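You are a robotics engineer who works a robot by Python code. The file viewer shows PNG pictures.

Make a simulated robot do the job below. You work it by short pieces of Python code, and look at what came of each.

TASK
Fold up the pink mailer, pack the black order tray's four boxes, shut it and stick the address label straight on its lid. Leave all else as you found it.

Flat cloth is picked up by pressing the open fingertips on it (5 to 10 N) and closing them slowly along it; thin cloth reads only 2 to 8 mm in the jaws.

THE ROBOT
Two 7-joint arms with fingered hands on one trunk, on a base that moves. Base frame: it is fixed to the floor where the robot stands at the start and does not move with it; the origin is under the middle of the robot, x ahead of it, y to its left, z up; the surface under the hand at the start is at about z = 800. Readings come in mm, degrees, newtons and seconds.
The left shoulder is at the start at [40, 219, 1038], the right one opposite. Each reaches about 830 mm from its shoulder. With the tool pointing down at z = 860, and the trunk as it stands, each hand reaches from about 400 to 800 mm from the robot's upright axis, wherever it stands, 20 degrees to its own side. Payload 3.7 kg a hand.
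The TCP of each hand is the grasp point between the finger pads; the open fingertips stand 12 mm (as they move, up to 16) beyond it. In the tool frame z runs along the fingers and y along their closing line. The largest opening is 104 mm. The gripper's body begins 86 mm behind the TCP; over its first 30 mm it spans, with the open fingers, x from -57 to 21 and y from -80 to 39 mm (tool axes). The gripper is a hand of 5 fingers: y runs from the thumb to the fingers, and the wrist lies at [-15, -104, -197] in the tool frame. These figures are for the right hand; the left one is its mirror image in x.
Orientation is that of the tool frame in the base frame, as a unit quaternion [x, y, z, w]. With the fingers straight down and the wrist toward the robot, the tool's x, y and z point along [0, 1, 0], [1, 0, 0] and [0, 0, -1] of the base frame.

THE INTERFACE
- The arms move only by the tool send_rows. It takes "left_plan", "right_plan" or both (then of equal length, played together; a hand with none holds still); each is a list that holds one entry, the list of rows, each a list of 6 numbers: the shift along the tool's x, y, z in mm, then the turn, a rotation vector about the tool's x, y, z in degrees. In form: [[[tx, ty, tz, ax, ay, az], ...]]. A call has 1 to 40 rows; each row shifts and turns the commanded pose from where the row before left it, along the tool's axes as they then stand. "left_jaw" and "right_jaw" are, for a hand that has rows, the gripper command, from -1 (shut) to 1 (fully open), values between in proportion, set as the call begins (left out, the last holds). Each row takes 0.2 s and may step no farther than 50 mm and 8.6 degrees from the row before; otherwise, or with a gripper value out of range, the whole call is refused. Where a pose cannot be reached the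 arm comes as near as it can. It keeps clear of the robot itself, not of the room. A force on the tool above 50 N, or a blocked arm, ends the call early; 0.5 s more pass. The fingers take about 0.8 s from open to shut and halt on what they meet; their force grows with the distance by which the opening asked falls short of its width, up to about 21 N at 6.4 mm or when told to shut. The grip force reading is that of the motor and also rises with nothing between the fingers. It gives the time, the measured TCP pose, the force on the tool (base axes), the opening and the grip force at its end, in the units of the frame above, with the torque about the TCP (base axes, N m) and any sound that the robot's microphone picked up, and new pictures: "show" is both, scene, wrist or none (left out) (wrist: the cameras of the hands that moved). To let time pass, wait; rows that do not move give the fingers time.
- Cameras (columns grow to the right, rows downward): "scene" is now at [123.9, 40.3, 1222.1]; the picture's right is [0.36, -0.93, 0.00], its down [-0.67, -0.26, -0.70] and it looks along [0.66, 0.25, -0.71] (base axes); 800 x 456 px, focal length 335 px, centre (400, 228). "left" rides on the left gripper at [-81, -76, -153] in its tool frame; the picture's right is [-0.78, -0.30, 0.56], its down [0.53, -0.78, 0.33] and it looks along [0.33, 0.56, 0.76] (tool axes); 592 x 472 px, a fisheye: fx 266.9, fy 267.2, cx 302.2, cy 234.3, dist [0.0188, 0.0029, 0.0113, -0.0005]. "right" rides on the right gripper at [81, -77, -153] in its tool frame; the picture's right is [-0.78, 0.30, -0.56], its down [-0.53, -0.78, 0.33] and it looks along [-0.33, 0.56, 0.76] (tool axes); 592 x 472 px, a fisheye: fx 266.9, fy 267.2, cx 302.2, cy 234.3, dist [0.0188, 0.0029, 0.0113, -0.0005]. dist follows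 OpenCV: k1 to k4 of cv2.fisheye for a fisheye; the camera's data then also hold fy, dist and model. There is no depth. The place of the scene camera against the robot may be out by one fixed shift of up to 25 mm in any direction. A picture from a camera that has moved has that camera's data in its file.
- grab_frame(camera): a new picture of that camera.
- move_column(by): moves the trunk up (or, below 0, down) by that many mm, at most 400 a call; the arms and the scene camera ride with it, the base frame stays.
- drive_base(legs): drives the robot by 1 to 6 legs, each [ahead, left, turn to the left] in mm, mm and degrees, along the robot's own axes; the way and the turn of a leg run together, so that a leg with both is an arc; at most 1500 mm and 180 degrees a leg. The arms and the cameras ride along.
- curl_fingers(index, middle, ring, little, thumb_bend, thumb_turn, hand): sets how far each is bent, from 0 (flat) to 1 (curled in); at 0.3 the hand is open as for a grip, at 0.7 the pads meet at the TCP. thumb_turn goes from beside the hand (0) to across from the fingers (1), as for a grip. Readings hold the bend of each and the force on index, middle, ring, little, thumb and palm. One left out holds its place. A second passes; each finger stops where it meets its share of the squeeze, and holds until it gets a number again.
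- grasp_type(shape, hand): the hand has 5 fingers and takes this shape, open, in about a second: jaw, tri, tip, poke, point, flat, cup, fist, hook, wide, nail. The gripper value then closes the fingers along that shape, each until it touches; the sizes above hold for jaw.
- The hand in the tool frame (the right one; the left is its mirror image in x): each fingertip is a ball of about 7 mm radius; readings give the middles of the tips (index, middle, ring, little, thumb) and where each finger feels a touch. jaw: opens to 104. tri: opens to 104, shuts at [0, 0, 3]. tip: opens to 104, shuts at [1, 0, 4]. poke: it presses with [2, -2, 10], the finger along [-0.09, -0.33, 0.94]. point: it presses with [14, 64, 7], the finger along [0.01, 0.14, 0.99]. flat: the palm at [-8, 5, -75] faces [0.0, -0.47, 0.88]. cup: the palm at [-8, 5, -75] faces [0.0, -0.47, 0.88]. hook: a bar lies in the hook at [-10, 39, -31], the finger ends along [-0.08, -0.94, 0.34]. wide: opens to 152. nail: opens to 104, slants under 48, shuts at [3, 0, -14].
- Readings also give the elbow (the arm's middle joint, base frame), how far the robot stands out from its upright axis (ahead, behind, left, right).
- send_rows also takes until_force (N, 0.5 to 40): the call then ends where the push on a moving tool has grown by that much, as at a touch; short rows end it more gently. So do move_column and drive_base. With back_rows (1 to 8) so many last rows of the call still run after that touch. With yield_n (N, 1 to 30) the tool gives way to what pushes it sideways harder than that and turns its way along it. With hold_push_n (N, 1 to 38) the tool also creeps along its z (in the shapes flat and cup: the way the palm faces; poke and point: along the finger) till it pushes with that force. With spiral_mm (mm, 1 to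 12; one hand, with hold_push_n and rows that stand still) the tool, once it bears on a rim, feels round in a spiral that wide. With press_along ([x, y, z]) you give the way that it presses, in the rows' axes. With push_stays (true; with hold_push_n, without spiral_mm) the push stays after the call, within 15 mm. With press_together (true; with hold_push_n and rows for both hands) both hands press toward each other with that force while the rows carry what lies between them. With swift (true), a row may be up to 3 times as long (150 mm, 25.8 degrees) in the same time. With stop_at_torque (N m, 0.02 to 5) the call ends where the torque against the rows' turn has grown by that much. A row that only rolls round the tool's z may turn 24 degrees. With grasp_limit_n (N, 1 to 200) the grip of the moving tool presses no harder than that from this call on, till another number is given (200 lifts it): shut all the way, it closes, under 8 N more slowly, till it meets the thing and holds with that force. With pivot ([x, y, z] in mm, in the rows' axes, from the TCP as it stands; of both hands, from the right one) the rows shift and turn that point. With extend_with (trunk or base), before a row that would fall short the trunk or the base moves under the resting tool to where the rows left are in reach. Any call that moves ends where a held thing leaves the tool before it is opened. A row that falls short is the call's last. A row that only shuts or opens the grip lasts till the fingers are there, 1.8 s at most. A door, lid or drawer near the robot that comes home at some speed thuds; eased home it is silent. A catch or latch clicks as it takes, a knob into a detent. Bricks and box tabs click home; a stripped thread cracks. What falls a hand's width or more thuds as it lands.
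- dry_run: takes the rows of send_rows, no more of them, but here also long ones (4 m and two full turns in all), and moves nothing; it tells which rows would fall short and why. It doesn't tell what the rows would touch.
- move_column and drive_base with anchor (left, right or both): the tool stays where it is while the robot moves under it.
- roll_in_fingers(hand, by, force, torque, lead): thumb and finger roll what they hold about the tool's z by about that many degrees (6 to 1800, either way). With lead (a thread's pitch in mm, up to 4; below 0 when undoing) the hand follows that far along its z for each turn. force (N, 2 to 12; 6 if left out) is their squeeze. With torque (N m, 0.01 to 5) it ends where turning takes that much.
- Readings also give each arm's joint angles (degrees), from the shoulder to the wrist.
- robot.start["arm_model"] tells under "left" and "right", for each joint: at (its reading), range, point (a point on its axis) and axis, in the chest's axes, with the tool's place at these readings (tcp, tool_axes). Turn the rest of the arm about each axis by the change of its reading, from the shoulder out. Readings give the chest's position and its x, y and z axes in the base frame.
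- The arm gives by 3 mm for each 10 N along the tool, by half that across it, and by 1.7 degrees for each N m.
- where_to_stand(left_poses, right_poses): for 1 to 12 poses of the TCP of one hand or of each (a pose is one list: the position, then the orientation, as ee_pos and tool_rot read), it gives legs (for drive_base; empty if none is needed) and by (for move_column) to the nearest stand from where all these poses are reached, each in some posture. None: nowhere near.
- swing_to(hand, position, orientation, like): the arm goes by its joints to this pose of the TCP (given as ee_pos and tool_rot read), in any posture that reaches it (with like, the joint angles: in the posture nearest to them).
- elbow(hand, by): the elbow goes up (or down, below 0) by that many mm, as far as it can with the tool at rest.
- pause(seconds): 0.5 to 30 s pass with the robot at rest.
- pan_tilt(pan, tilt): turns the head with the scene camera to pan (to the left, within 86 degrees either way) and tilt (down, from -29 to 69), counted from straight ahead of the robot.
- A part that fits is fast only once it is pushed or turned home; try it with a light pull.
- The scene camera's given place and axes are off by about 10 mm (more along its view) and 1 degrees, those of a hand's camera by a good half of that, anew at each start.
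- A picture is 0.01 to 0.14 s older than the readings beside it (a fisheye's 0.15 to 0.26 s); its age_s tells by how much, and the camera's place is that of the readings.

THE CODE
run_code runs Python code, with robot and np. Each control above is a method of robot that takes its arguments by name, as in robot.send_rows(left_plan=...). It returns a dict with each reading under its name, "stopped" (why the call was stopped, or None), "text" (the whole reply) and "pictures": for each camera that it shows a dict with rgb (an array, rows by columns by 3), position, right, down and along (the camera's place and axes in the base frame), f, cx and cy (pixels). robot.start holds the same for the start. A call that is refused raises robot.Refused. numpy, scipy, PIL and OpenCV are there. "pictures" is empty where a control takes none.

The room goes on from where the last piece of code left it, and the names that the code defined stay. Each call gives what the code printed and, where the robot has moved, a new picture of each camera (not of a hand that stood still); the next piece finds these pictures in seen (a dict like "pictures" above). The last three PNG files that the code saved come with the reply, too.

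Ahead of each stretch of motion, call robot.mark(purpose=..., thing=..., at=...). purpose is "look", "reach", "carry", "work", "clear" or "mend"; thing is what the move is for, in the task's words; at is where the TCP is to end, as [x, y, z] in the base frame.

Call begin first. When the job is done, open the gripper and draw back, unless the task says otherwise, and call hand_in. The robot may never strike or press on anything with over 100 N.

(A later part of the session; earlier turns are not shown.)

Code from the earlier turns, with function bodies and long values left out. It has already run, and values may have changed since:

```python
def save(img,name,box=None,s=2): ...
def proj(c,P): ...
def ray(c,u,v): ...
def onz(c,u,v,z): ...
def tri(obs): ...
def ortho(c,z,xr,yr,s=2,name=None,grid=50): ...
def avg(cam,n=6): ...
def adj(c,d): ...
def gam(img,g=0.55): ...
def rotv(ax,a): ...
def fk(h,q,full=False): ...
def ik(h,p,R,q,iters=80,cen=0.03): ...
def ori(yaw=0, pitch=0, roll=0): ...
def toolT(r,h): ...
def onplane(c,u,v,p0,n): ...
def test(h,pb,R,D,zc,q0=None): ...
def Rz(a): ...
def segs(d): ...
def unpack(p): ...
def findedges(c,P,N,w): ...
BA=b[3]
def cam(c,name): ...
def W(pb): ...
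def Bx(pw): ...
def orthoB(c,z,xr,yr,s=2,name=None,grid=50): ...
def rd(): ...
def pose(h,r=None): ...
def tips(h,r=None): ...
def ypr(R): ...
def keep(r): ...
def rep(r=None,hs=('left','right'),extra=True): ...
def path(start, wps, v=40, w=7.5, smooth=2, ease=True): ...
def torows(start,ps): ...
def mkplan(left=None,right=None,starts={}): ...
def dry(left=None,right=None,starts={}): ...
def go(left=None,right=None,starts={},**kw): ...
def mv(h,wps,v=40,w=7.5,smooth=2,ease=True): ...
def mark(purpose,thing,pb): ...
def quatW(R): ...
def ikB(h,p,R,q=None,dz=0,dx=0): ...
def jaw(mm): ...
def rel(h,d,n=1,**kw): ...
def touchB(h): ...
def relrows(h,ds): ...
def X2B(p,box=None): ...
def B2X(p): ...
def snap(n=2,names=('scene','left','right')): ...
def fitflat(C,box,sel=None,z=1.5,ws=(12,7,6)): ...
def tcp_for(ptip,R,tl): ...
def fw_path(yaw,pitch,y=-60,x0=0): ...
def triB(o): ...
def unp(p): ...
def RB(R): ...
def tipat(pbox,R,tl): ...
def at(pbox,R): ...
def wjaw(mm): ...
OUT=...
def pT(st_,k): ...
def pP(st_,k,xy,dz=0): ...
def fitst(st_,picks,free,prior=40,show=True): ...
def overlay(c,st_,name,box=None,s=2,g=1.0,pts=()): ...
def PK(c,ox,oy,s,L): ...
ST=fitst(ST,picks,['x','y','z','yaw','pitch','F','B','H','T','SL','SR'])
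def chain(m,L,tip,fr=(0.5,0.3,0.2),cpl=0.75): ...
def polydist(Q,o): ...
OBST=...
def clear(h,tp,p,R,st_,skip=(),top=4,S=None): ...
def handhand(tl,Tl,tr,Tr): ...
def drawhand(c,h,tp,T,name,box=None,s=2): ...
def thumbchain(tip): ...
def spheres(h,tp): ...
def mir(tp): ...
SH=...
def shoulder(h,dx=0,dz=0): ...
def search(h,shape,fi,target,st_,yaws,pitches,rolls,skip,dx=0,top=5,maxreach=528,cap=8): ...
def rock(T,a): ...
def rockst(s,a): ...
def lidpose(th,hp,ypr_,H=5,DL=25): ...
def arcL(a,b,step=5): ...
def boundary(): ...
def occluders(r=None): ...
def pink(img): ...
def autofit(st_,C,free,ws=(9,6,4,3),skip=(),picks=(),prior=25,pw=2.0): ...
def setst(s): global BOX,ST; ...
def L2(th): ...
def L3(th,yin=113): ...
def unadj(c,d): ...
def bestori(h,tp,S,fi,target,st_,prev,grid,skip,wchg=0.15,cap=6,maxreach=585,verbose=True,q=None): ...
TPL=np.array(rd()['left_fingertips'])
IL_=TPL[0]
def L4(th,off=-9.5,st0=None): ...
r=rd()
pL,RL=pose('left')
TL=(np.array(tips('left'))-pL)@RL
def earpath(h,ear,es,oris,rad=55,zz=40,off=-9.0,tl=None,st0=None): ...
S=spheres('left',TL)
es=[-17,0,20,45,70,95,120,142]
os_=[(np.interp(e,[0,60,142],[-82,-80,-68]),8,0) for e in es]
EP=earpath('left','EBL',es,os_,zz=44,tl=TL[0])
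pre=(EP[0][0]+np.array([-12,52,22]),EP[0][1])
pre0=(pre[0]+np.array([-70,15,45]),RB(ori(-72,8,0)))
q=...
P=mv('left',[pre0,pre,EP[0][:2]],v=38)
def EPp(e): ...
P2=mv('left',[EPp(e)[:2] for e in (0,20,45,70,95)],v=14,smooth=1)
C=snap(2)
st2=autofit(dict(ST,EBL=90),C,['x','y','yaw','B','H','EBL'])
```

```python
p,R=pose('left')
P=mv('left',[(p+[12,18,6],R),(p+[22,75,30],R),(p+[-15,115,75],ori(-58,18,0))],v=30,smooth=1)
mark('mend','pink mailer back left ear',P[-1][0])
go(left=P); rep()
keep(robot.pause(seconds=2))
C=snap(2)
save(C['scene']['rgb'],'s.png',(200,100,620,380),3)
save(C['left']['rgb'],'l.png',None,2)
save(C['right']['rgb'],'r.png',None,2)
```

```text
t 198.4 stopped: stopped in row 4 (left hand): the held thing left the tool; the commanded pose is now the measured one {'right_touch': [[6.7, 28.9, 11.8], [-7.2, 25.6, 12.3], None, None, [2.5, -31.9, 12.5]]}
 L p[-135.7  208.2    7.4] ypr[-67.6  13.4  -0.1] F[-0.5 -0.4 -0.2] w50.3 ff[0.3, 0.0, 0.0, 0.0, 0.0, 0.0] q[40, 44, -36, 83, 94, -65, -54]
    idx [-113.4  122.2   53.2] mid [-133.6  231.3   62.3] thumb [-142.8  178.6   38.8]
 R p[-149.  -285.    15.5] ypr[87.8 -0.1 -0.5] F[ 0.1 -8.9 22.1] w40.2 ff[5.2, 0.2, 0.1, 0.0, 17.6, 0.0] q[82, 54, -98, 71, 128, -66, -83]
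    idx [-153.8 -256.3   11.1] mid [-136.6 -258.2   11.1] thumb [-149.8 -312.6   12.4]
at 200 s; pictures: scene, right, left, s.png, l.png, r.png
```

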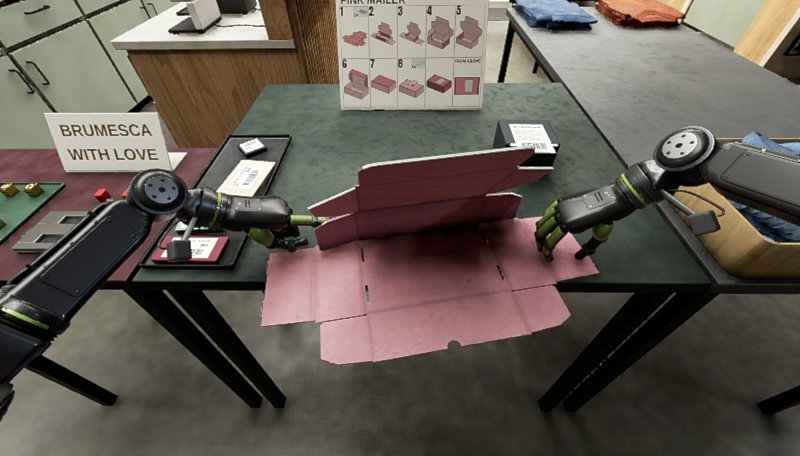

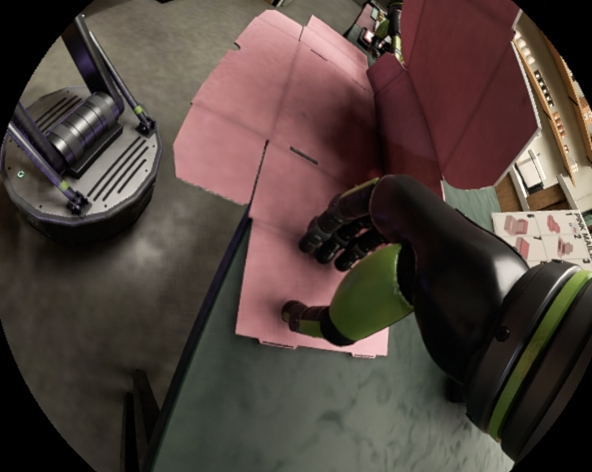

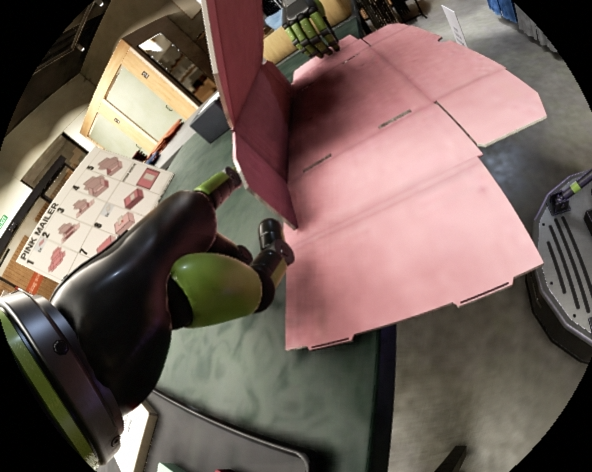

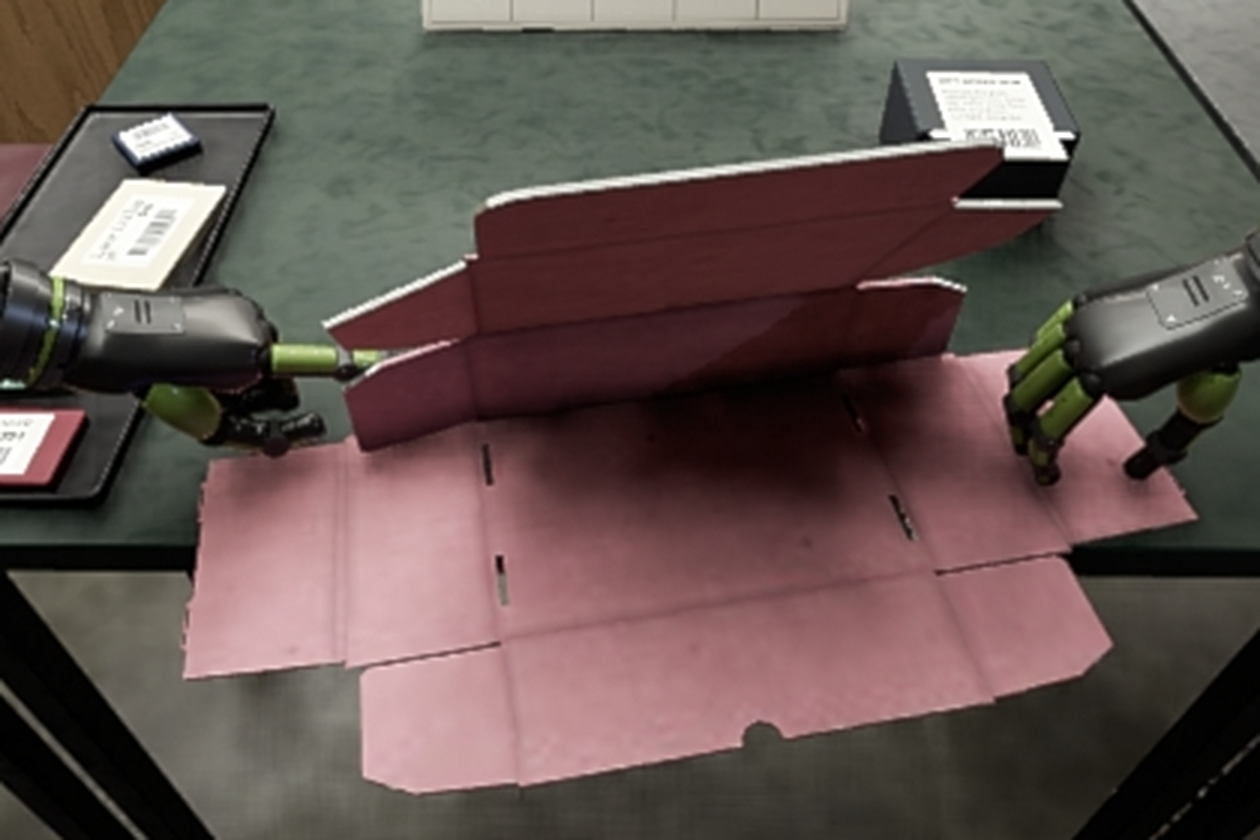

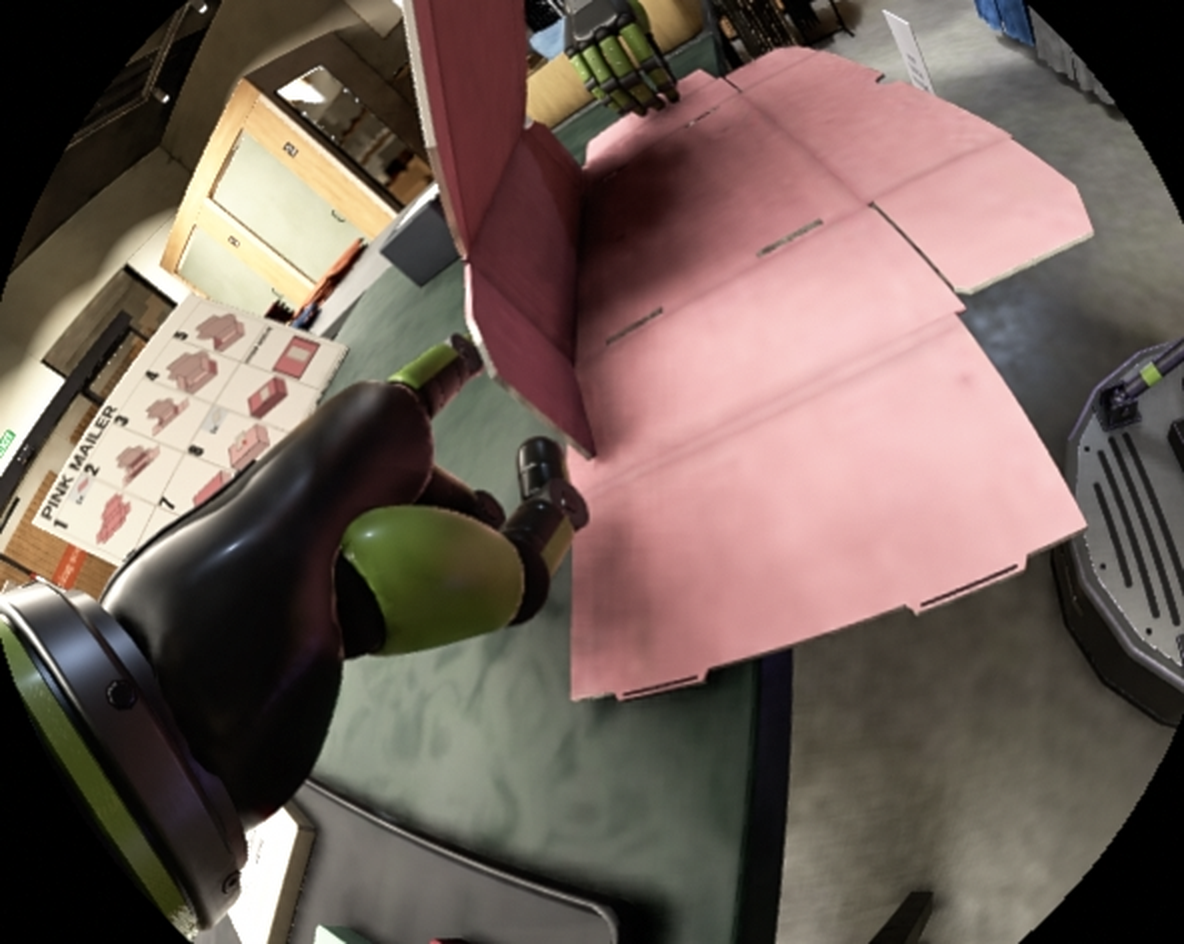

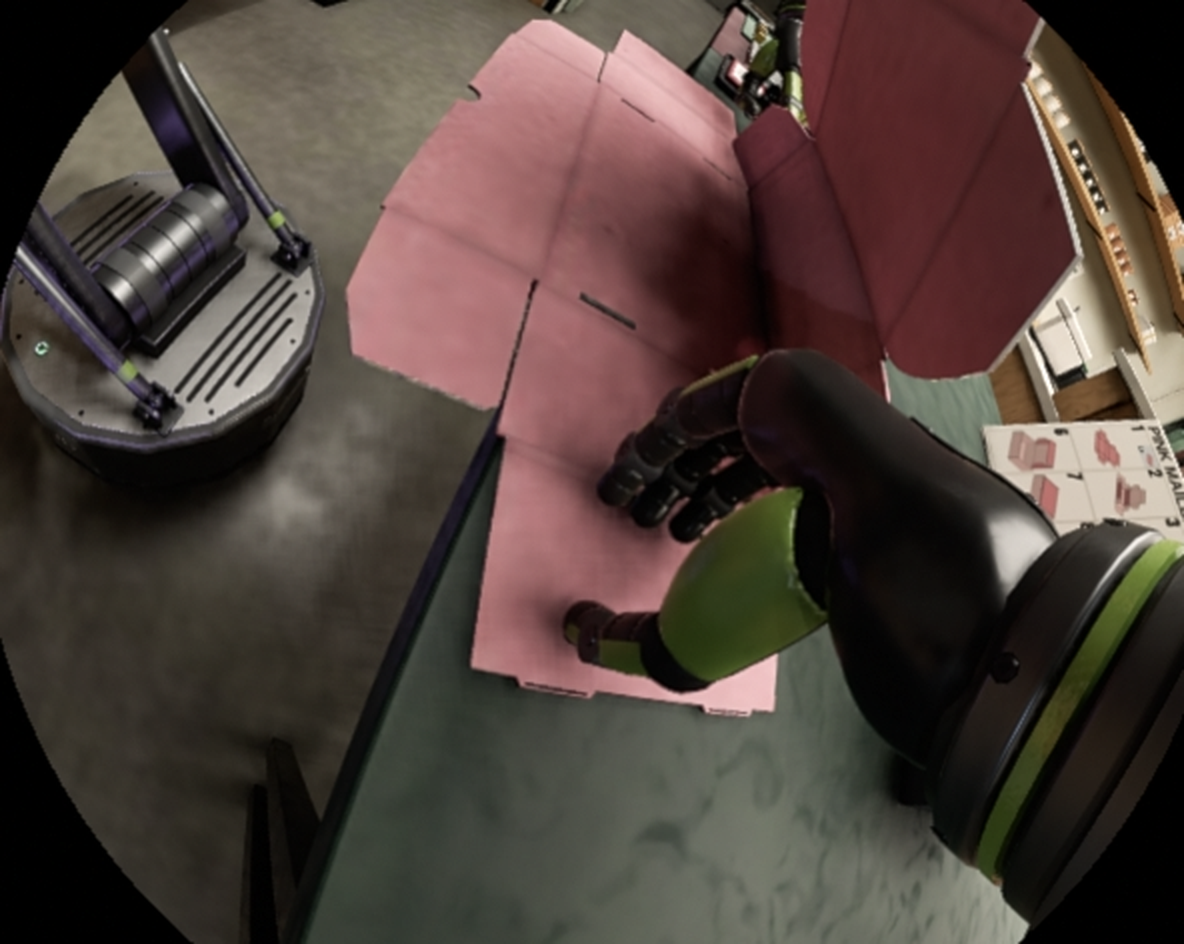

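```python
st=dict(ST,x=-158,y=-42,yaw=10.5,B=92,H=33,EBL=15)
st2=autofit(st,C,['x','y','yaw','B','H','EBL','DL','EBR','F','SL'])
setst(st2)
overlay(C['scene'],st2,'s.png',(200,100,620,380),3)
overlay(C['left'],st2,'l.png',None,2)
rep()
```

```text
{'x': (-159.7, 0.1), 'y': (-44.9, 0.2), 'yaw': (11.0, 0.0), 'B': (89.3, 0.7), 'H': (37.6, 1.0), 'EBL': (15.7, 0.5), 'DL': (14.1, 1.3), 'EBR': (-0.0, 25.0), 'F': (2.1, 0.2), 'SL': (2.6, 0.1)} [116, 89, 124] med 0.47
t 200.4 stopped: None {'left_mean force': [0.13, 0.06, 0.11], 'right_mean force': [-1.46, -7.42, 22.29], 'right_touch': [[9.6, 27.8, 12.2], [-7.0, 24.9, 12.1], None, None, [3.6, -30.3, 11.9]]}
 L p[-135.7  208.5    7. ] ypr[-67.6  13.5  -0.2] F[ 0.2 -0.3  0.5] w51.0 ff[0.1, 0.0, 0.1, 0.0, 0.0, 0.0] q[40, 44, -36, 83, 94, -65, -54]
    idx [-113.1  122.9   53.6] mid [-133.6  231.7   61.8] thumb [-142.8  179.    38.4]
 R p[-148.2 -281.7   15. ] ypr[87.8 -0.1 -0.5] F[ 0.1 -5.6 21.2] w39.3 ff[3.1, 0.5, 0.1, 0.0, 19.4, 0.0] q[82, 53, -98, 71, 128, -66, -83]
    idx [-152.6 -255.6   11.9] mid [-135.8 -254.8   10.6] thumb [-149.6 -307.9   12.8]
at 200 s; pictures: s.png, l.png
```

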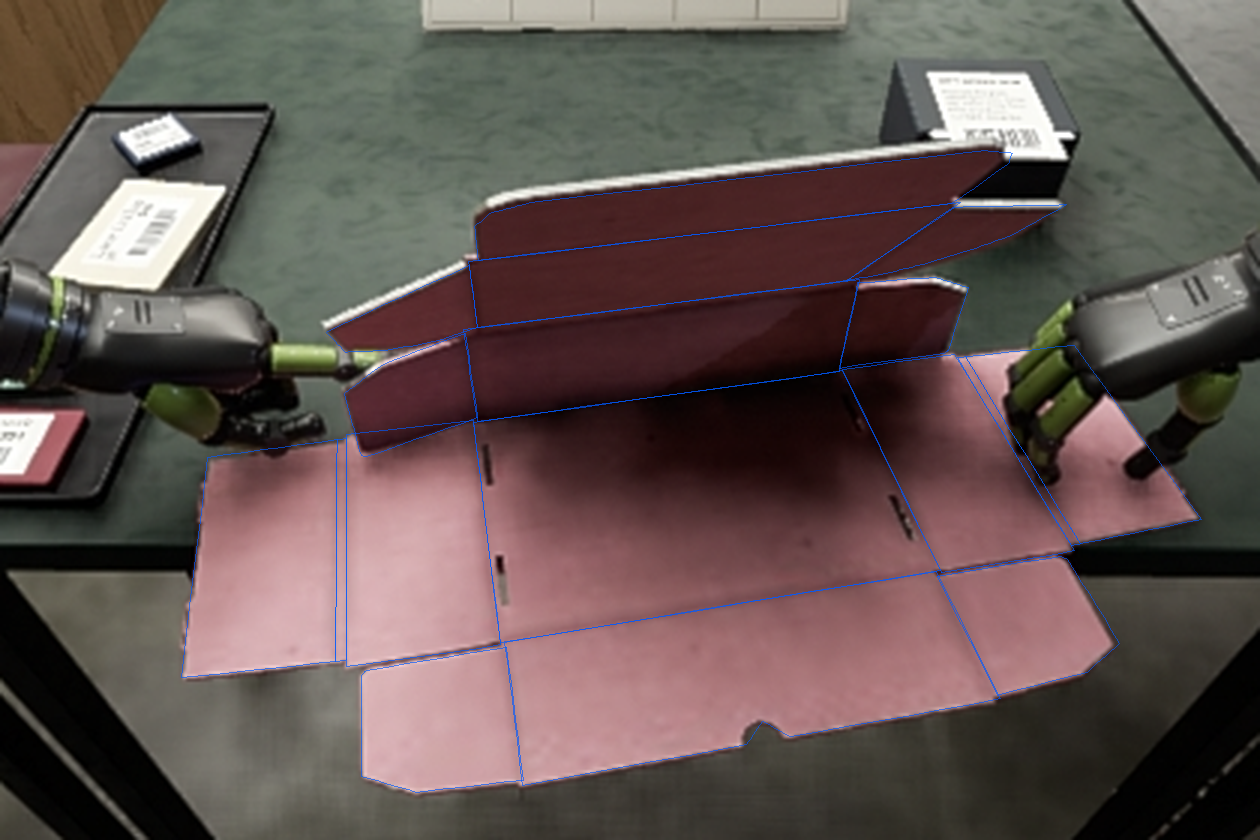

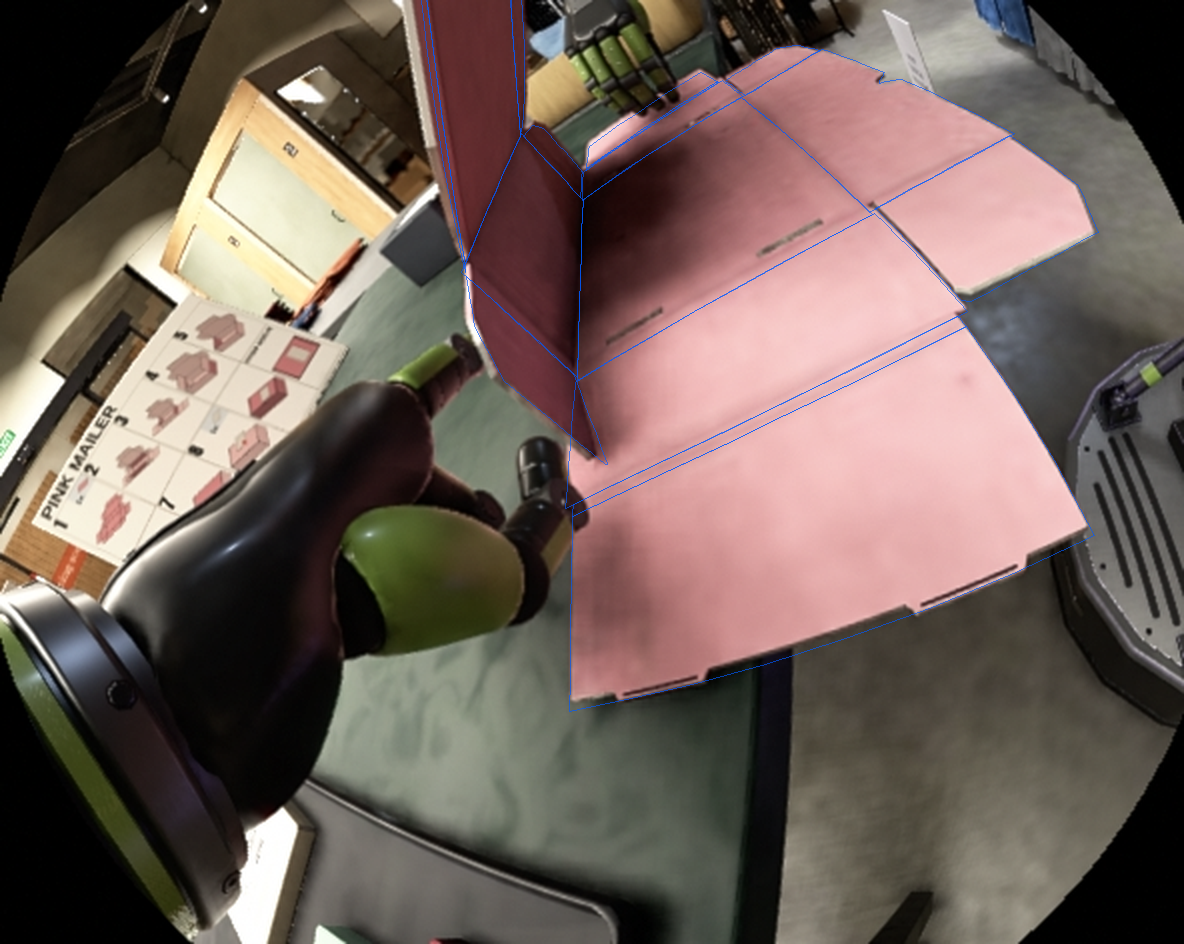

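```python
setst(dict(ST,B=91,H=35,F=0,SL=0,EBR=0))
def chk(h,P,tl,st_=None,skip=(),step=1,ik_=True):
    S=spheres(h,tl); q=None
    for i,(p,R) in enumerate(P):
        t=''
        if ik_: q,t=ikB(h,p,R,q)
        if i%step==0 or i==len(P)-1: print(i,p.round(0),clear(h,tl,p,R,st_ or ST,skip,2,S),t[:58])
R1=ori(-66,16,0); R2=ori(-45,28,0); R3=ori(-25,36,0)
lidpt=lambda s,y=15,off=9: pP(s,'H',(292,y),off)
t0=lidpt(ST); print(t0)
wps=[(tcp_for((-118,205,80),R1,TL[0]),R1),(tcp_for((-235,190,135),R2,TL[0]),R2),(tcp_for((-255,70,180),R3,TL[0]),R3),(tcp_for(t0+[-22,0,0],R3,TL[0]),R3)]
P=mv('left',wps,v=42); chk('left',P,TL); dry(left=P);
```

```text
[-169.1  -31.4  183.4]
0 [-137.  228.   13.] [(7.8, 'EBL', 'i3'), (26.2, 'IL', 't2')] e   0 a  0 mar  48 q[ 38.  45. -32.  83.  95. -67. -56.] e
1 [-141.  268.   24.] [(29.2, 'EBL', 'i3'), (34.5, 'trayboxes', 'r2')] e   0 a  0 mar  45 q[ 36.  47. -27.  81.  98. -70. -60.] e
2 [-162.  282.   35.] [(36.0, 'trayboxes', 'r2'), (44.7, 'EBL', 'i3')] e   0 a  0 mar  47 q[ 27.  51. -19.  88.  99. -68. -58.] e
3 [-200.  272.   46.] [(53.9, 'trayboxes', 'r2'), (56.9, 'EBL', 'i3')] e   0 a  0 mar  41 q[ 11.  53.  -7. 103.  97. -61. -49.] e
4 [-239.  261.   57.] [(56.3, 'DL', 'i3'), (73.6, 'IL', 't2')] e   0 a  0 mar  28 q[ -5.  53.   6. 116.  92. -54. -42.] e
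5 [-273.  246.   68.] [(61.4, 'DL', 'i3'), (81.8, 'IL', 't2')] e   0 a  0 mar  17 q[-17.  46.  16. 127.  84. -53. -34.] e
6 [-286.  211.   78.] [(44.4, 'DL', 'i3'), (91.9, 'IL', 't2')] e   0 a  0 mar   7 q[-19.  39.  14. 137.  68. -51. -21.] e
7 [-294.  171.   88.] [(37.7, 'DL', 'i3'), (83.2, 'H', 'i3')] e   3 a  1 mar   0 q[-18.  35.   6. 144.  49. -50.  -8.] e
8 [-302.  132.   98.] [(49.6, 'DL', 'i3'), (65.0, 'H', 'i3')] e  23 a  5 mar   0 q[-17.  30.  -4. 144.  36. -45.  -2.] e
9 [-298.   94.  104.] [(51.7, 'T', 'i3'), (52.3, 'H', 'i3')] e  29 a  4 mar   0 q[-16.  10. -10. 144.  22. -52. -10.] e
10 [-277.   59.  105.] [(38.8, 'T', 'i3'), (38.9, 'H', 'i3')] e  12 a  1 mar   0 q[ -6.  11. -25. 144.   2. -61.   7.] e
11 [-254.   24.  106.] [(25.9, 'H', 'i3'), (26.2, 'T', 'i3')] e   0 a  0 mar   4 q[  7.  16. -38. 140.  -7. -66.  22.] e
12 [-243.    6.  107.] [(19.5, 'H', 'i3'), (20.8, 'T', 'i3')] e   0 a  0 mar   7 q[ 13.  17. -44. 137.  -9. -68.  29.] e
dry: left hand would fall short: row 8, 9, 10 (row 8: joint 4 at its end (1 is at the shoulder); short by 7.0 mm and 1.0 degrees; another posture of the arm reaches the last pose; with extend_with the robot looks for a place from which the rows are in reach)
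left fingertips at the last pose, as now bent (base frame): [[300.0, 271.0, 982.0], [226.0, 345.0, 948.0], [230.0, 360.0, 950.0], [233.0, 372.0, 953.0], [252.0, 295.0, 945.0]]
at 200 s; pictures: scene
```

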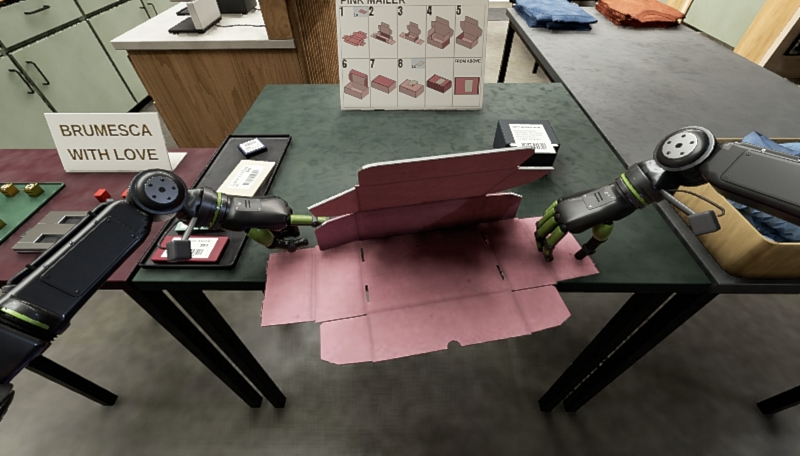

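```python
R1=ori(-68,16,0); R2=ori(-62,28,0); R3=ori(-50,36,0); R4=ori(-38,36,0)
wps=[(tcp_for((-118,205,80),R1,TL[0]),R1),(tcp_for((-228,185,130),R2,TL[0]),R2),(tcp_for((-238,80,172),R3,TL[0]),R3),(tcp_for(t0+[-20,0,0],R4,TL[0]),R4)]
P=mv('left',wps,v=42); chk('left',P,TL); dry(left=P);
sB=dict(ST,B=55,H=22); t1=lidpt(sB); print(t1)
R5=ori(-28,30,0); Pp=path(P[-1],[(tcp_for(t0+[15,0,8],R4,TL[0]),R4),(tcp_for(t1,R5,TL[0]),R5)],v=20); chk('left',Pp[-1:],TL,sB,[('H',['i3'])])
```

```text
0 [-137.  228.   13.] [(7.7, 'EBL', 'i3'), (26.1, 'IL', 't2')] e   0 a  0 mar  48 q[ 38.  45. -33.  82.  95. -67. -57.] e
1 [-138.  268.   24.] [(28.8, 'EBL', 'i3'), (34.6, 'trayboxes', 'r2')] e   0 a  0 mar  44 q[ 37.  47. -28.  79.  99. -71. -62.] e
2 [-158.  283.   35.] [(35.9, 'trayboxes', 'r2'), (44.0, 'EBL', 'i3')] e   0 a  0 mar  43 q[ 31.  50. -21.  83. 101. -72. -62.] e
3 [-196.  272.   47.] [(50.6, 'trayboxes', 'r2'), (53.7, 'DL', 'i3')] e   0 a  0 mar  46 q[ 18.  51. -10.  95. 102. -69. -58.] e
4 [-234.  260.   58.] [(55.6, 'DL', 'i3'), (75.2, 'IL', 't2')] e   0 a  0 mar  38 q[  4.  50.   2. 106. 102. -66. -55.] e
5 [-255.  234.   69.] [(46.5, 'DL', 'i3'), (81.6, 'IL', 't2')] e   0 a  0 mar  29 q[ -3.  46.   8. 115.  98. -63. -50.] e
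6 [-261.  194.   80.] [(29.6, 'DL', 'i3'), (83.4, 'H', 'i3')] e   0 a  0 mar  20 q[ -5.  44.   5. 124.  90. -55. -41.] e
7 [-267.  155.   90.] [(36.2, 'DL', 'i3'), (59.4, 'H', 'i3')] e   0 a  0 mar  13 q[ -6.  43.  -0. 131.  78. -47. -29.] e
8 [-263.  115.   98.] [(39.4, 'DL', 'i3'), (41.4, 'H', 'i3')] e   0 a  0 mar   9 q[ -1.  40. -10. 135.  59. -45. -13.] e
9 [-250.   76.  101.] [(25.7, 'DL', 'palm'), (31.8, 'H', 'i3')] e   0 a  0 mar   8 q[  5.  34. -19. 136.  41. -49.   0.] e
10 [-238.   36.  105.] [(22.5, 'H', 'i3'), (22.6, 'DL', 'palm')] e   0 a  0 mar   9 q[ 12.  27. -29. 135.  24. -54.  11.] e
11 [-232.   17.  107.] [(17.9, 'H', 'i3'), (19.7, 'T', 'i3')] e   0 a  0 mar  10 q[ 16.  25. -35. 134.  16. -56.  18.] e
dry: every row is in reach
left fingertips at the last pose, as now bent (base frame): [[302.0, 271.0, 982.0], [246.0, 360.0, 948.0], [254.0, 374.0, 950.0], [260.0, 385.0, 953.0], [261.0, 305.0, 945.0]]
[-18.6  -2.3 198.3]
0 [-76.  41. 129.] [(14.4, 'H', 'i2'), (15.6, 'T', 'i3')] e   0 a  0 mar  38 q[ 44.  25. -43. 106.  24. -57.  27.] e
at 200 s; pictures: scene
```

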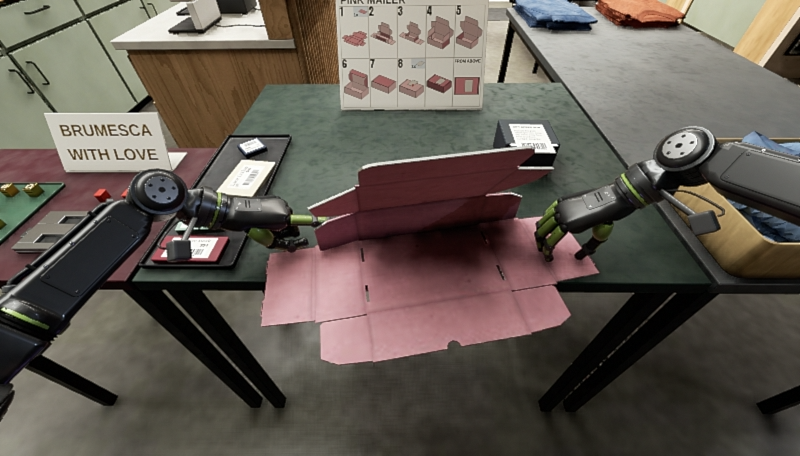

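```python
mark('reach','pink mailer lid',P[-1][0]); go(left=P); rep(hs=('left',))
Pp=mv('left',[(tcp_for(t0+[15,0,8],R4,TL[0]),R4),(tcp_for(t1,R5,TL[0]),R5)],v=20)
mark('work','pink mailer lid: ease it back',Pp[-1][0]); go(left=Pp); rep(hs=('left',))
def mf(h,s):
    r=keep(robot.pause(seconds=s)); return (np.array(r[h+'_mean force'])@Rz(BA)).round(2), r[h+'_finger forces']
for s in (1.5,2,2): print(mf('left',s))
C=snap(2)
st2=autofit(dict(ST,B=55,H=24),C,['x','y','yaw','B','H','EBL','DL'])
overlay(C['scene'],st2,'s.png',(200,60,620,380),3)
overlay(C['right'],st2,'r.png',None,2)
overlay(C['left'],st2,'l.png',None,2)
```

```text
t 203.7 stopped: None {'right_touch': [None, [-7.0, 25.5, 12.1], None, None, [4.8, -30.2, 12.2]]}
 L p[-229.5   17.9  105.2] ypr[-37.9  36.1   0. ] F[-0.9  0.8  0.2] w50.9 ff[0.0, 0.0, 0.1, 0.0, 0.0, 0.1] q[14, 22, -32, 134, 17, -57, 13]
    idx [-187.   -30.3  181.9] mid [-254.7   50.9  147.9] thumb [-232.1   -2.8  143.6]
t 206.0 stopped: None {'right_touch': [[10.5, 27.2, 11.6], None, None, None, [4.9, -29.4, 12.2]]}
 L p[-76.5  39.4 129.8] ypr[-27.9  29.7  -0.1] F[ 0.2 -0.1  0.6] w50.7 ff[0.1, 0.0, 0.1, 0.1, 0.0, 0.1] q[37, 15, -30, 106, 22, -63, 13]
    idx [-18.9  -4.3 198.9] mid [-102.5   65.3  176.7] thumb [-71.7  16.7 166.8]
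(array([-0.1, -0.1,  0.1]), [0.1, 0.0, 0.0, 0.0, 0.1, 0.0])
(array([-0.1,  0. ,  0.1]), [0.0, 0.1, 0.0, 0.0, 0.0, 0.1])
(array([0.1, 0. , 0. ]), [0.2, 0.0, 0.1, 0.1, 0.1, 0.0])
{'x': (-158.6, 0.2), 'y': (-43.4, 0.2), 'yaw': (10.7, 0.1), 'B': (51.4, 0.5), 'H': (28.8, 0.8), 'EBL': (15.6, 1.0), 'DL': (12.9, 1.6)} [169, 95, 115] med 0.55
at 212 s; pictures: scene, left, s.png, r.png, l.png
```

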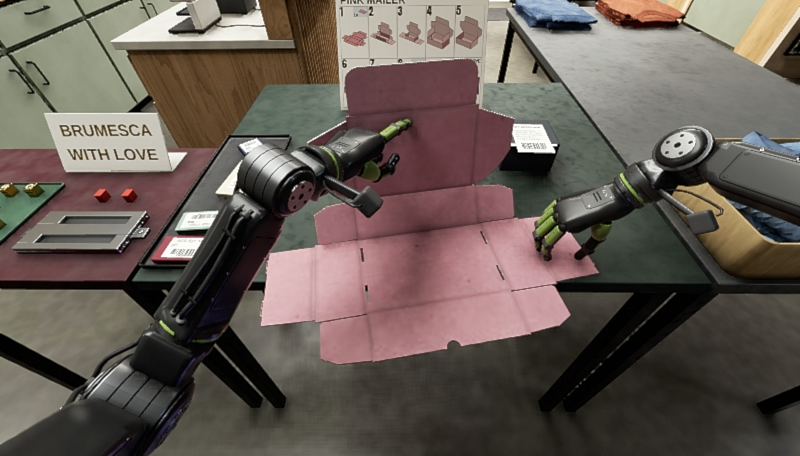

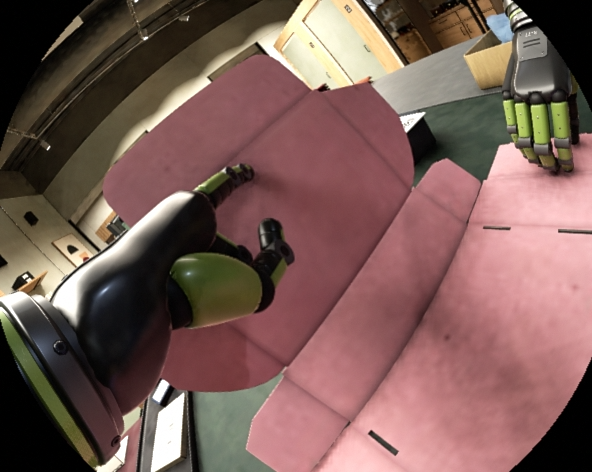

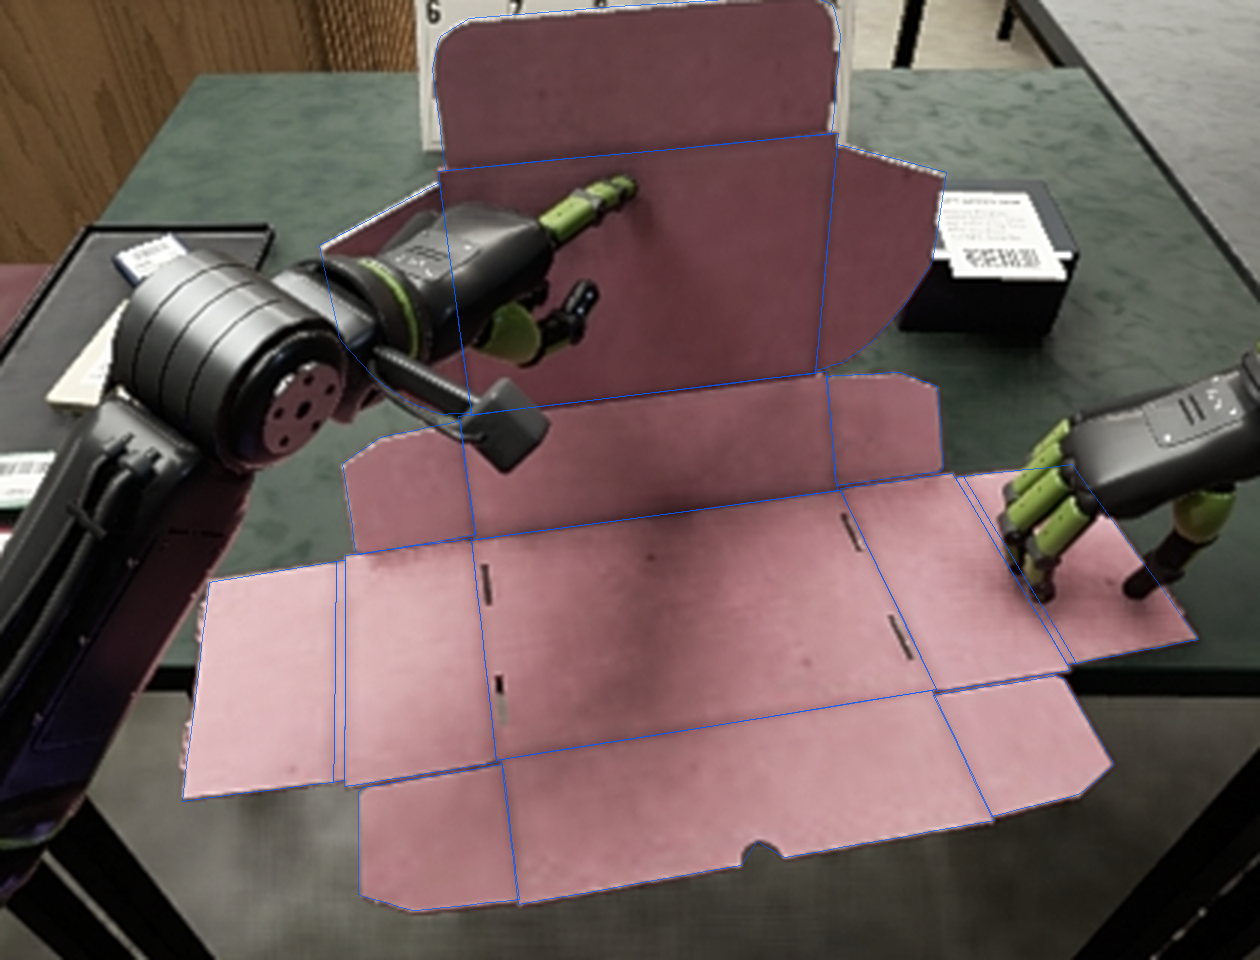

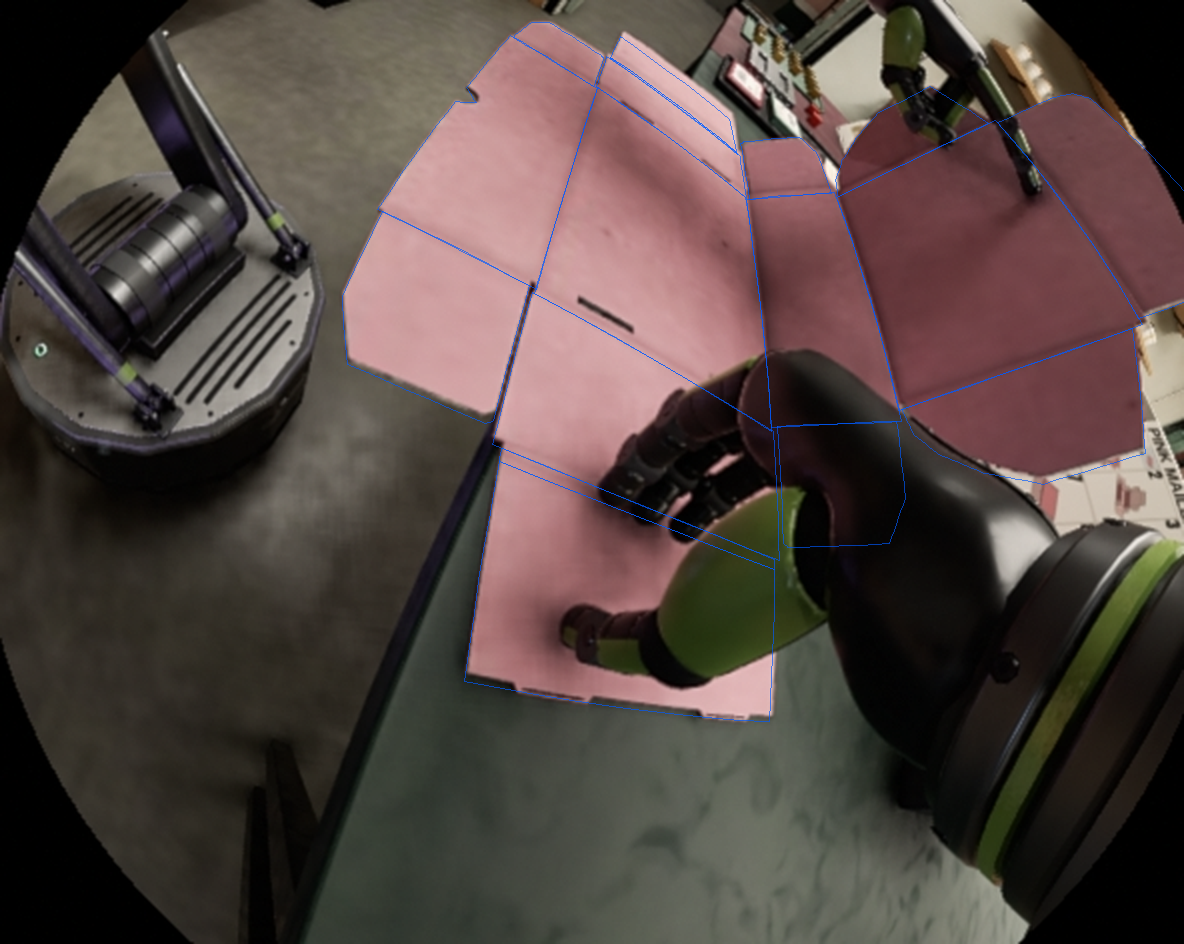

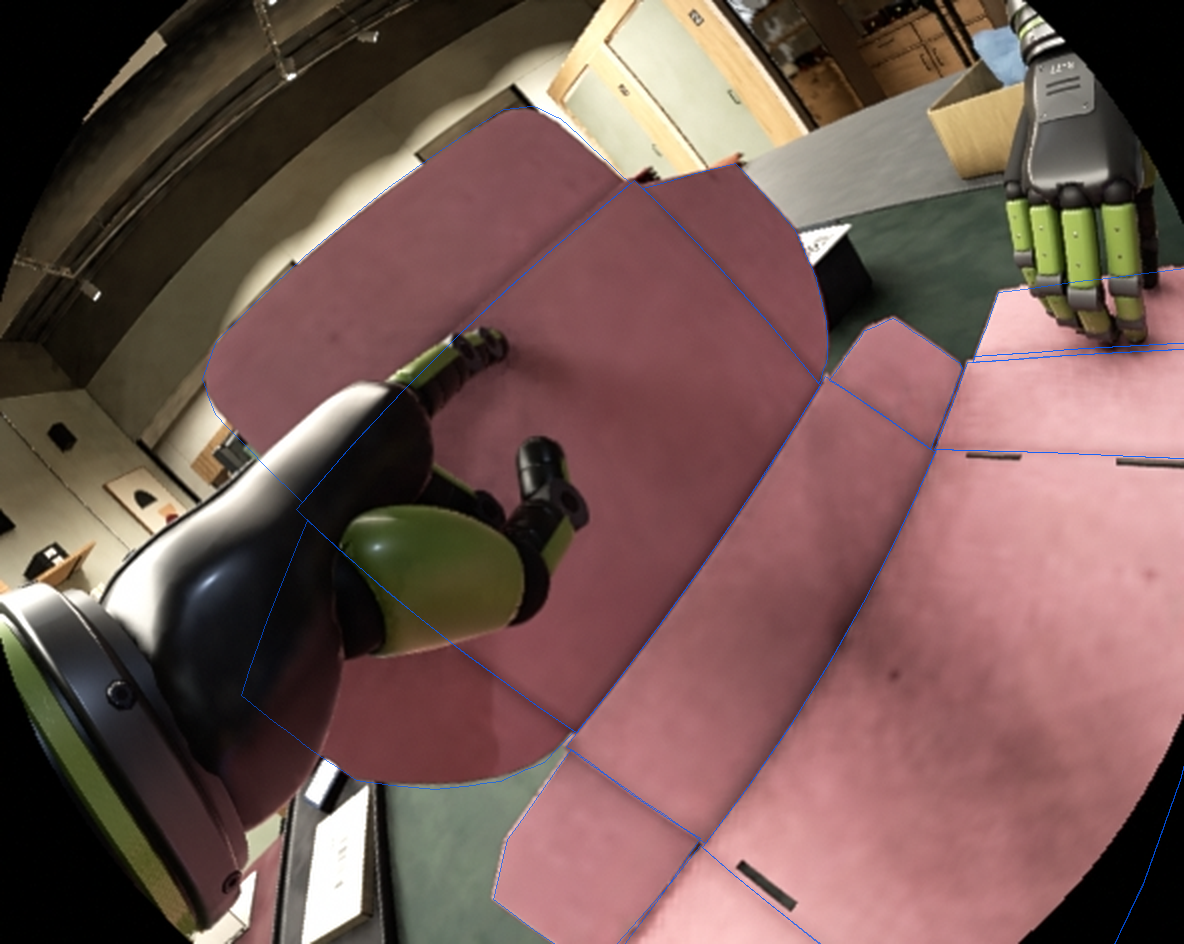

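```python
setst(dict(st2,F=0))
r=rd(); print(r['right_fingertips'],r['right_grip_width'],r['right_shape'],r['right_bend']); print({k:np.array(v).tolist() for k,v in SH.items()})
TR=np.array([[6,19,6],[-11,19,6],[-27,20,2],[-42,21,-13],[0,-20,4]],float)   # jaw ~24
SR_=spheres('right',TR)
def cl(h,S,p,R,s,panels,skiplab=()):
    Sx,lab=S; Pw=Sx[:,:3]@R.T+p; best=(999,None,None)
    for k in panels:
        Rk,t=pT(s,k); Q=(Pw-t)@Rk; d=np.hypot(polydist(Q[:,:2],np.array(OUT[k],float)),Q[:,2]+0.8)-Sx[:,3]-0.8
        d=np.where(np.isin(lab,skiplab),999,d); i=d.argmin()
        if d[i]<best[0]: best=(round(float(d[i]),1),k,str(lab[i]))
    return best
def hold_pose(x,y,yw,pt,tr=None,ro=0):
    tr=TR if tr is None else tr
    R=RB(ori(yw,pt,ro)); p=tcp_for(X2B((x,y,0)),R,(tr[0]+tr[1])/2); p[2]=0; z=(tr@R.T)[:,2].min(); p[2]=2.3+7-z; return p,R
def Btouch(p,R,S,h='right',H=31):
    for b in range(45,101,2):
        c=cl(h,S,p,R,dict(ST,B=b,H=H),['B','H','T','DR','DL','EBR'])
        if c[0]<0: return b,c[1:]
    return 101,None
for x,y,yw,pt in [(55,-65,30,-15),(55,-65,15,-15),(60,-65,15,-15),(50,-65,30,-20),(55,-65,30,-5),(55,-65,30,10),(55,-65,15,10),(60,-65,15,10),(60,-65,15,20),(50,-65,30,10),(45,-65,45,-15),(45,-65,45,10)]:
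    p,R=hold_pose(x,y,yw,pt)
    fw=min(cl('right',SR_,p,R,dict(ST,F=f),['F','EFR']) for f in (90,105,120,130,140)); f88=cl('right',SR_,p,R,dict(ST,F=88),['F','EFR'])
    print((x,y,yw,pt),p.round(0),Btouch(p,R,SR_),fw,f88[0],ikB('right',p,R)[1][:58])
```

```text
[[4.8, 26.8, 4.2], [-10.4, 27.7, 4.1], [-27.6, 27.4, 0.0], [-41.5, 29.9, -11.4], [0.1, -27.2, 3.1]] 39.3 jaw [0.55, 0.54, 0.55, 0.54, 0.55, 1.0]
{'flat': [[11, 94, -22], [-11, 104, -19], [-33, 95, -23], [-46, 77, -37], [42, 35, -35]], 'point': [[14.0, 63.0, 0.0], [-9.4, -3.9, -46.8], [-25.0, -6.7, -55.3], [-36.7, -7.3, -61.7], [5.0, 5.0, -25.0]], 'idx': [[11.0, 94.0, -22.0], [-9.4, -3.9, -46.8], [-25.0, -6.7, -55.3], [-36.7, -7.3, -61.7], [5.0, 5.0, -25.0]], 'nail': [[1.5, 28.0, -14.0], [-9.4, -3.9, -46.8], [-25.0, -6.7, -55.3], [-36.7, -7.3, -61.7], [1.0, -28.7, -15.0]], 'open': [[6, 59, 3], [-11, 59, 4], [-28, 60, 0], [-43, 57, -19], [0, -59, 2]]}
(55, -65, 30, -15) [-107. -106.   20.] (61, ('B', 'r1')) (26.1, 'F', 't2') 87.3 e   0 a  0 mar  50 q[ 77.  31. -85.  80.  76. -65.   9.] e
(55, -65, 15, -15) [-109. -102.   20.] (63, ('B', 'm1')) (22.6, 'F', 't2') 83.7 e   0 a  0 mar  48 q[ 78.  30. -87.  83.  70. -67.  29.] e
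(60, -65, 15, -15) [-104. -101.   20.] (57, ('B', 'm1')) (27.5, 'F', 't2') 88.7 e   0 a  0 mar  49 q[ 78.  30. -87.  81.  70. -66.  29.] e
(50, -65, 30, -20) [-111. -106.   21.] (61, ('B', 'r1')) (23.4, 'F', 't2') 85.3 e   0 a  0 mar  45 q[ 79.  28. -86.  76.  78. -70.   8.] e
(55, -65, 30, -5) [-108. -107.   17.] (69, ('B', 'r1')) (21.6, 'F', 't2') 82.2 e   0 a  0 mar  56 q[ 74.  37. -83.  88.  71. -55.  13.] e
(55, -65, 30, 10) [-109. -108.   17.] (81, ('H', 'palm')) (10.1, 'F', 't1') 51.7 e   0 a  0 mar  47 q[ 68.  45. -84.  97.  60. -38.  19.] e
(55, -65, 15, 10) [-111. -103.   17.] (87, ('H', 'palm')) (5.7, 'F', 't1') 43.5 e   0 a  0 mar  41 q[ 65.  43. -81. 103.  39. -49.  47.] e
(60, -65, 15, 10) [-106. -102.   17.] (83, ('B', 'r1')) (10.2, 'F', 't1') 46.6 e   0 a  0 mar  42 q[ 66.  43. -81. 102.  39. -49.  46.] e
(60, -65, 15, 20) [-107. -103.   20.] (89, ('B', 'r2')) (2.0, 'F', 't1') 24.6 e   0 a  0 mar  38 q[ 55.  45. -73. 106.  24. -43.  51.] e
(50, -65, 30, 10) [-114. -109.   17.] (85, ('H', 'palm')) (5.6, 'F', 't1') 48.4 e   0 a  0 mar  46 q[ 68.  46. -83.  98.  59. -38.  20.] e
(45, -65, 45, -15) [-114. -111.   20.] (67, ('H', 'palm')) (22.5, 'F', 't2') 83.7 e   0 a  0 mar  49 q[ 76.  31. -83.  78.  82. -66. -10.] e
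(45, -65, 45, 10) [-115. -114.   17.] (81, ('H', 'palm')) (8.7, 'F', 't1') 59.8 e   0 a  0 mar  53 q[ 65.  46. -78.  91.  86. -39. -18.] e
at 212 s; pictures: none, as the robot has not moved
```

```python
TR=np.array([[6,27.3,4.5],[-10.6,27.5,4.5],[-27.6,27.4,0.3],[-41.5,29.5,-12],[0,-27.5,3.2]],float); SR_=spheres('right',TR)
for x,y,yw,pt in [(56,-65,15,-15),(58,-65,15,-12),(58,-65,15,12),(58,-65,15,18)]:
    p,R=hold_pose(x,y,yw,pt)
    fw=min(cl('right',SR_,p,R,dict(ST,F=f),['F','EFR']) for f in (90,105,120,130,140)); f88=cl('right',SR_,p,R,dict(ST,F=88),['F','EFR'])
    print((x,y,yw,pt),p.round(0),Btouch(p,R,SR_),fw,f88[0],ikB('right',p,R)[1][:58])
HP=hold_pose(58,-65,15,-13)
p,R=pose('right')
PR=mv('right',[(p+[0,-1,28],R),((-135,-190,62),ori(58,-5,0)),(HP[0]+[-6,-8,30],HP[1]),(HP[0]+[0,0,8],HP[1])],v=36,smooth=1.5)
chk('right',PR,TR); print([handhand(TL,pose('left'),TR,x)[0] for x in PR]); dry(right=PR);
```

```text
(56, -65, 15, -15) [-115. -106.   21.] (65, ('B', 'm1')) (8.6, 'F', 't2') 70.4 e   0 a  0 mar  48 q[ 78.  32. -87.  85.  69. -67.  30.] e
(58, -65, 15, -12) [-114. -106.   19.] (65, ('B', 'm1')) (9.7, 'F', 't2') 70.4 e   0 a  0 mar  51 q[ 77.  33. -87.  87.  67. -64.  32.] e
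(58, -65, 15, 12) [-115. -106.   18.] (89, ('B', 'm1')) (-3.1, 'F', 't2') 37.4 e   0 a  0 mar  39 q[ 64.  45. -80. 105.  36. -48.  48.] e
(58, -65, 15, 18) [-115. -106.   21.] (93, ('B', 'm1')) (-6.4, 'F', 't1') 25.9 e   0 a  0 mar  36 q[ 57.  46. -75. 108.  27. -45.  51.] e
0 [-146. -281.   34.] [(20.1, 'IR', 'i3'), (20.1, 'UR', 'i3')] e   0 a  0 mar  37 q[ 64.  52. -64.  72. 109. -78. -75.] e
1 [-144. -266.   47.] [(33.6, 'SR', 'i3'), (33.9, 'UR', 'm3')] e   0 a  0 mar  37 q[ 63.  51. -59.  76. 104. -78. -65.] e
2 [-142. -243.   52.] [(37.3, 'SR', 'm3'), (38.6, 'table', 'm3')] e   0 a  0 mar  41 q[ 62.  51. -59.  82.  99. -74. -52.] e
3 [-139. -221.   56.] [(41.0, 'SR', 'm3'), (42.3, 'table', 'm3')] e   0 a  0 mar  45 q[ 63.  50. -60.  86.  93. -70. -39.] e
4 [-136. -198.   60.] [(44.7, 'SR', 'm3'), (45.4, 'base', 'i3')] e   0 a  0 mar  47 q[ 65.  49. -63.  90.  88. -68. -26.] e
5 [-133. -179.   60.] [(43.8, 'SR', 'm3'), (43.9, 'base', 'i3')] e   0 a  0 mar  48 q[ 67.  47. -67.  92.  82. -67. -13.] e
6 [-129. -162.   58.] [(40.2, 'base', 'm3'), (40.9, 'SR', 'm3')] e   0 a  0 mar  48 q[ 70.  44. -70.  92.  77. -67.  -1.] e
7 [-126. -145.   55.] [(36.6, 'base', 'm3'), (37.9, 'table', 'm3')] e   0 a  0 mar  47 q[ 72.  41. -73.  92.  72. -68.  11.] e
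8 [-122. -128.   52.] [(33.1, 'base', 'm3'), (34.4, 'table', 'm3')] e   0 a  0 mar  45 q[ 74.  38. -76.  91.  69. -70.  21.] e
9 [-118. -112.   43.] [(23.3, 'base', 'm3'), (23.5, 'B', 'm2')] e   0 a  0 mar  44 q[ 75.  34. -79.  89.  66. -71.  29.] e
10 [-114. -106.   28.] [(8.3, 'base', 'm3'), (9.6, 'table', 'm3')] e   0 a  0 mar  45 q[ 73.  32. -79.  87.  64. -70.  29.] e
[255.7, 237.1, 215.1, 194.2, 169.6, 149.2, 131.9, 104.2, 76.9, 59.2, 58.8]
dry: every row is in reach
right fingertips at the last pose, as now bent (base frame): [[384.0, 201.0, 805.0], [390.0, 186.0, 805.0], [396.0, 170.0, 809.0], [405.0, 158.0, 820.0], [335.0, 179.0, 819.0]]
at 212 s; pictures: scene
```

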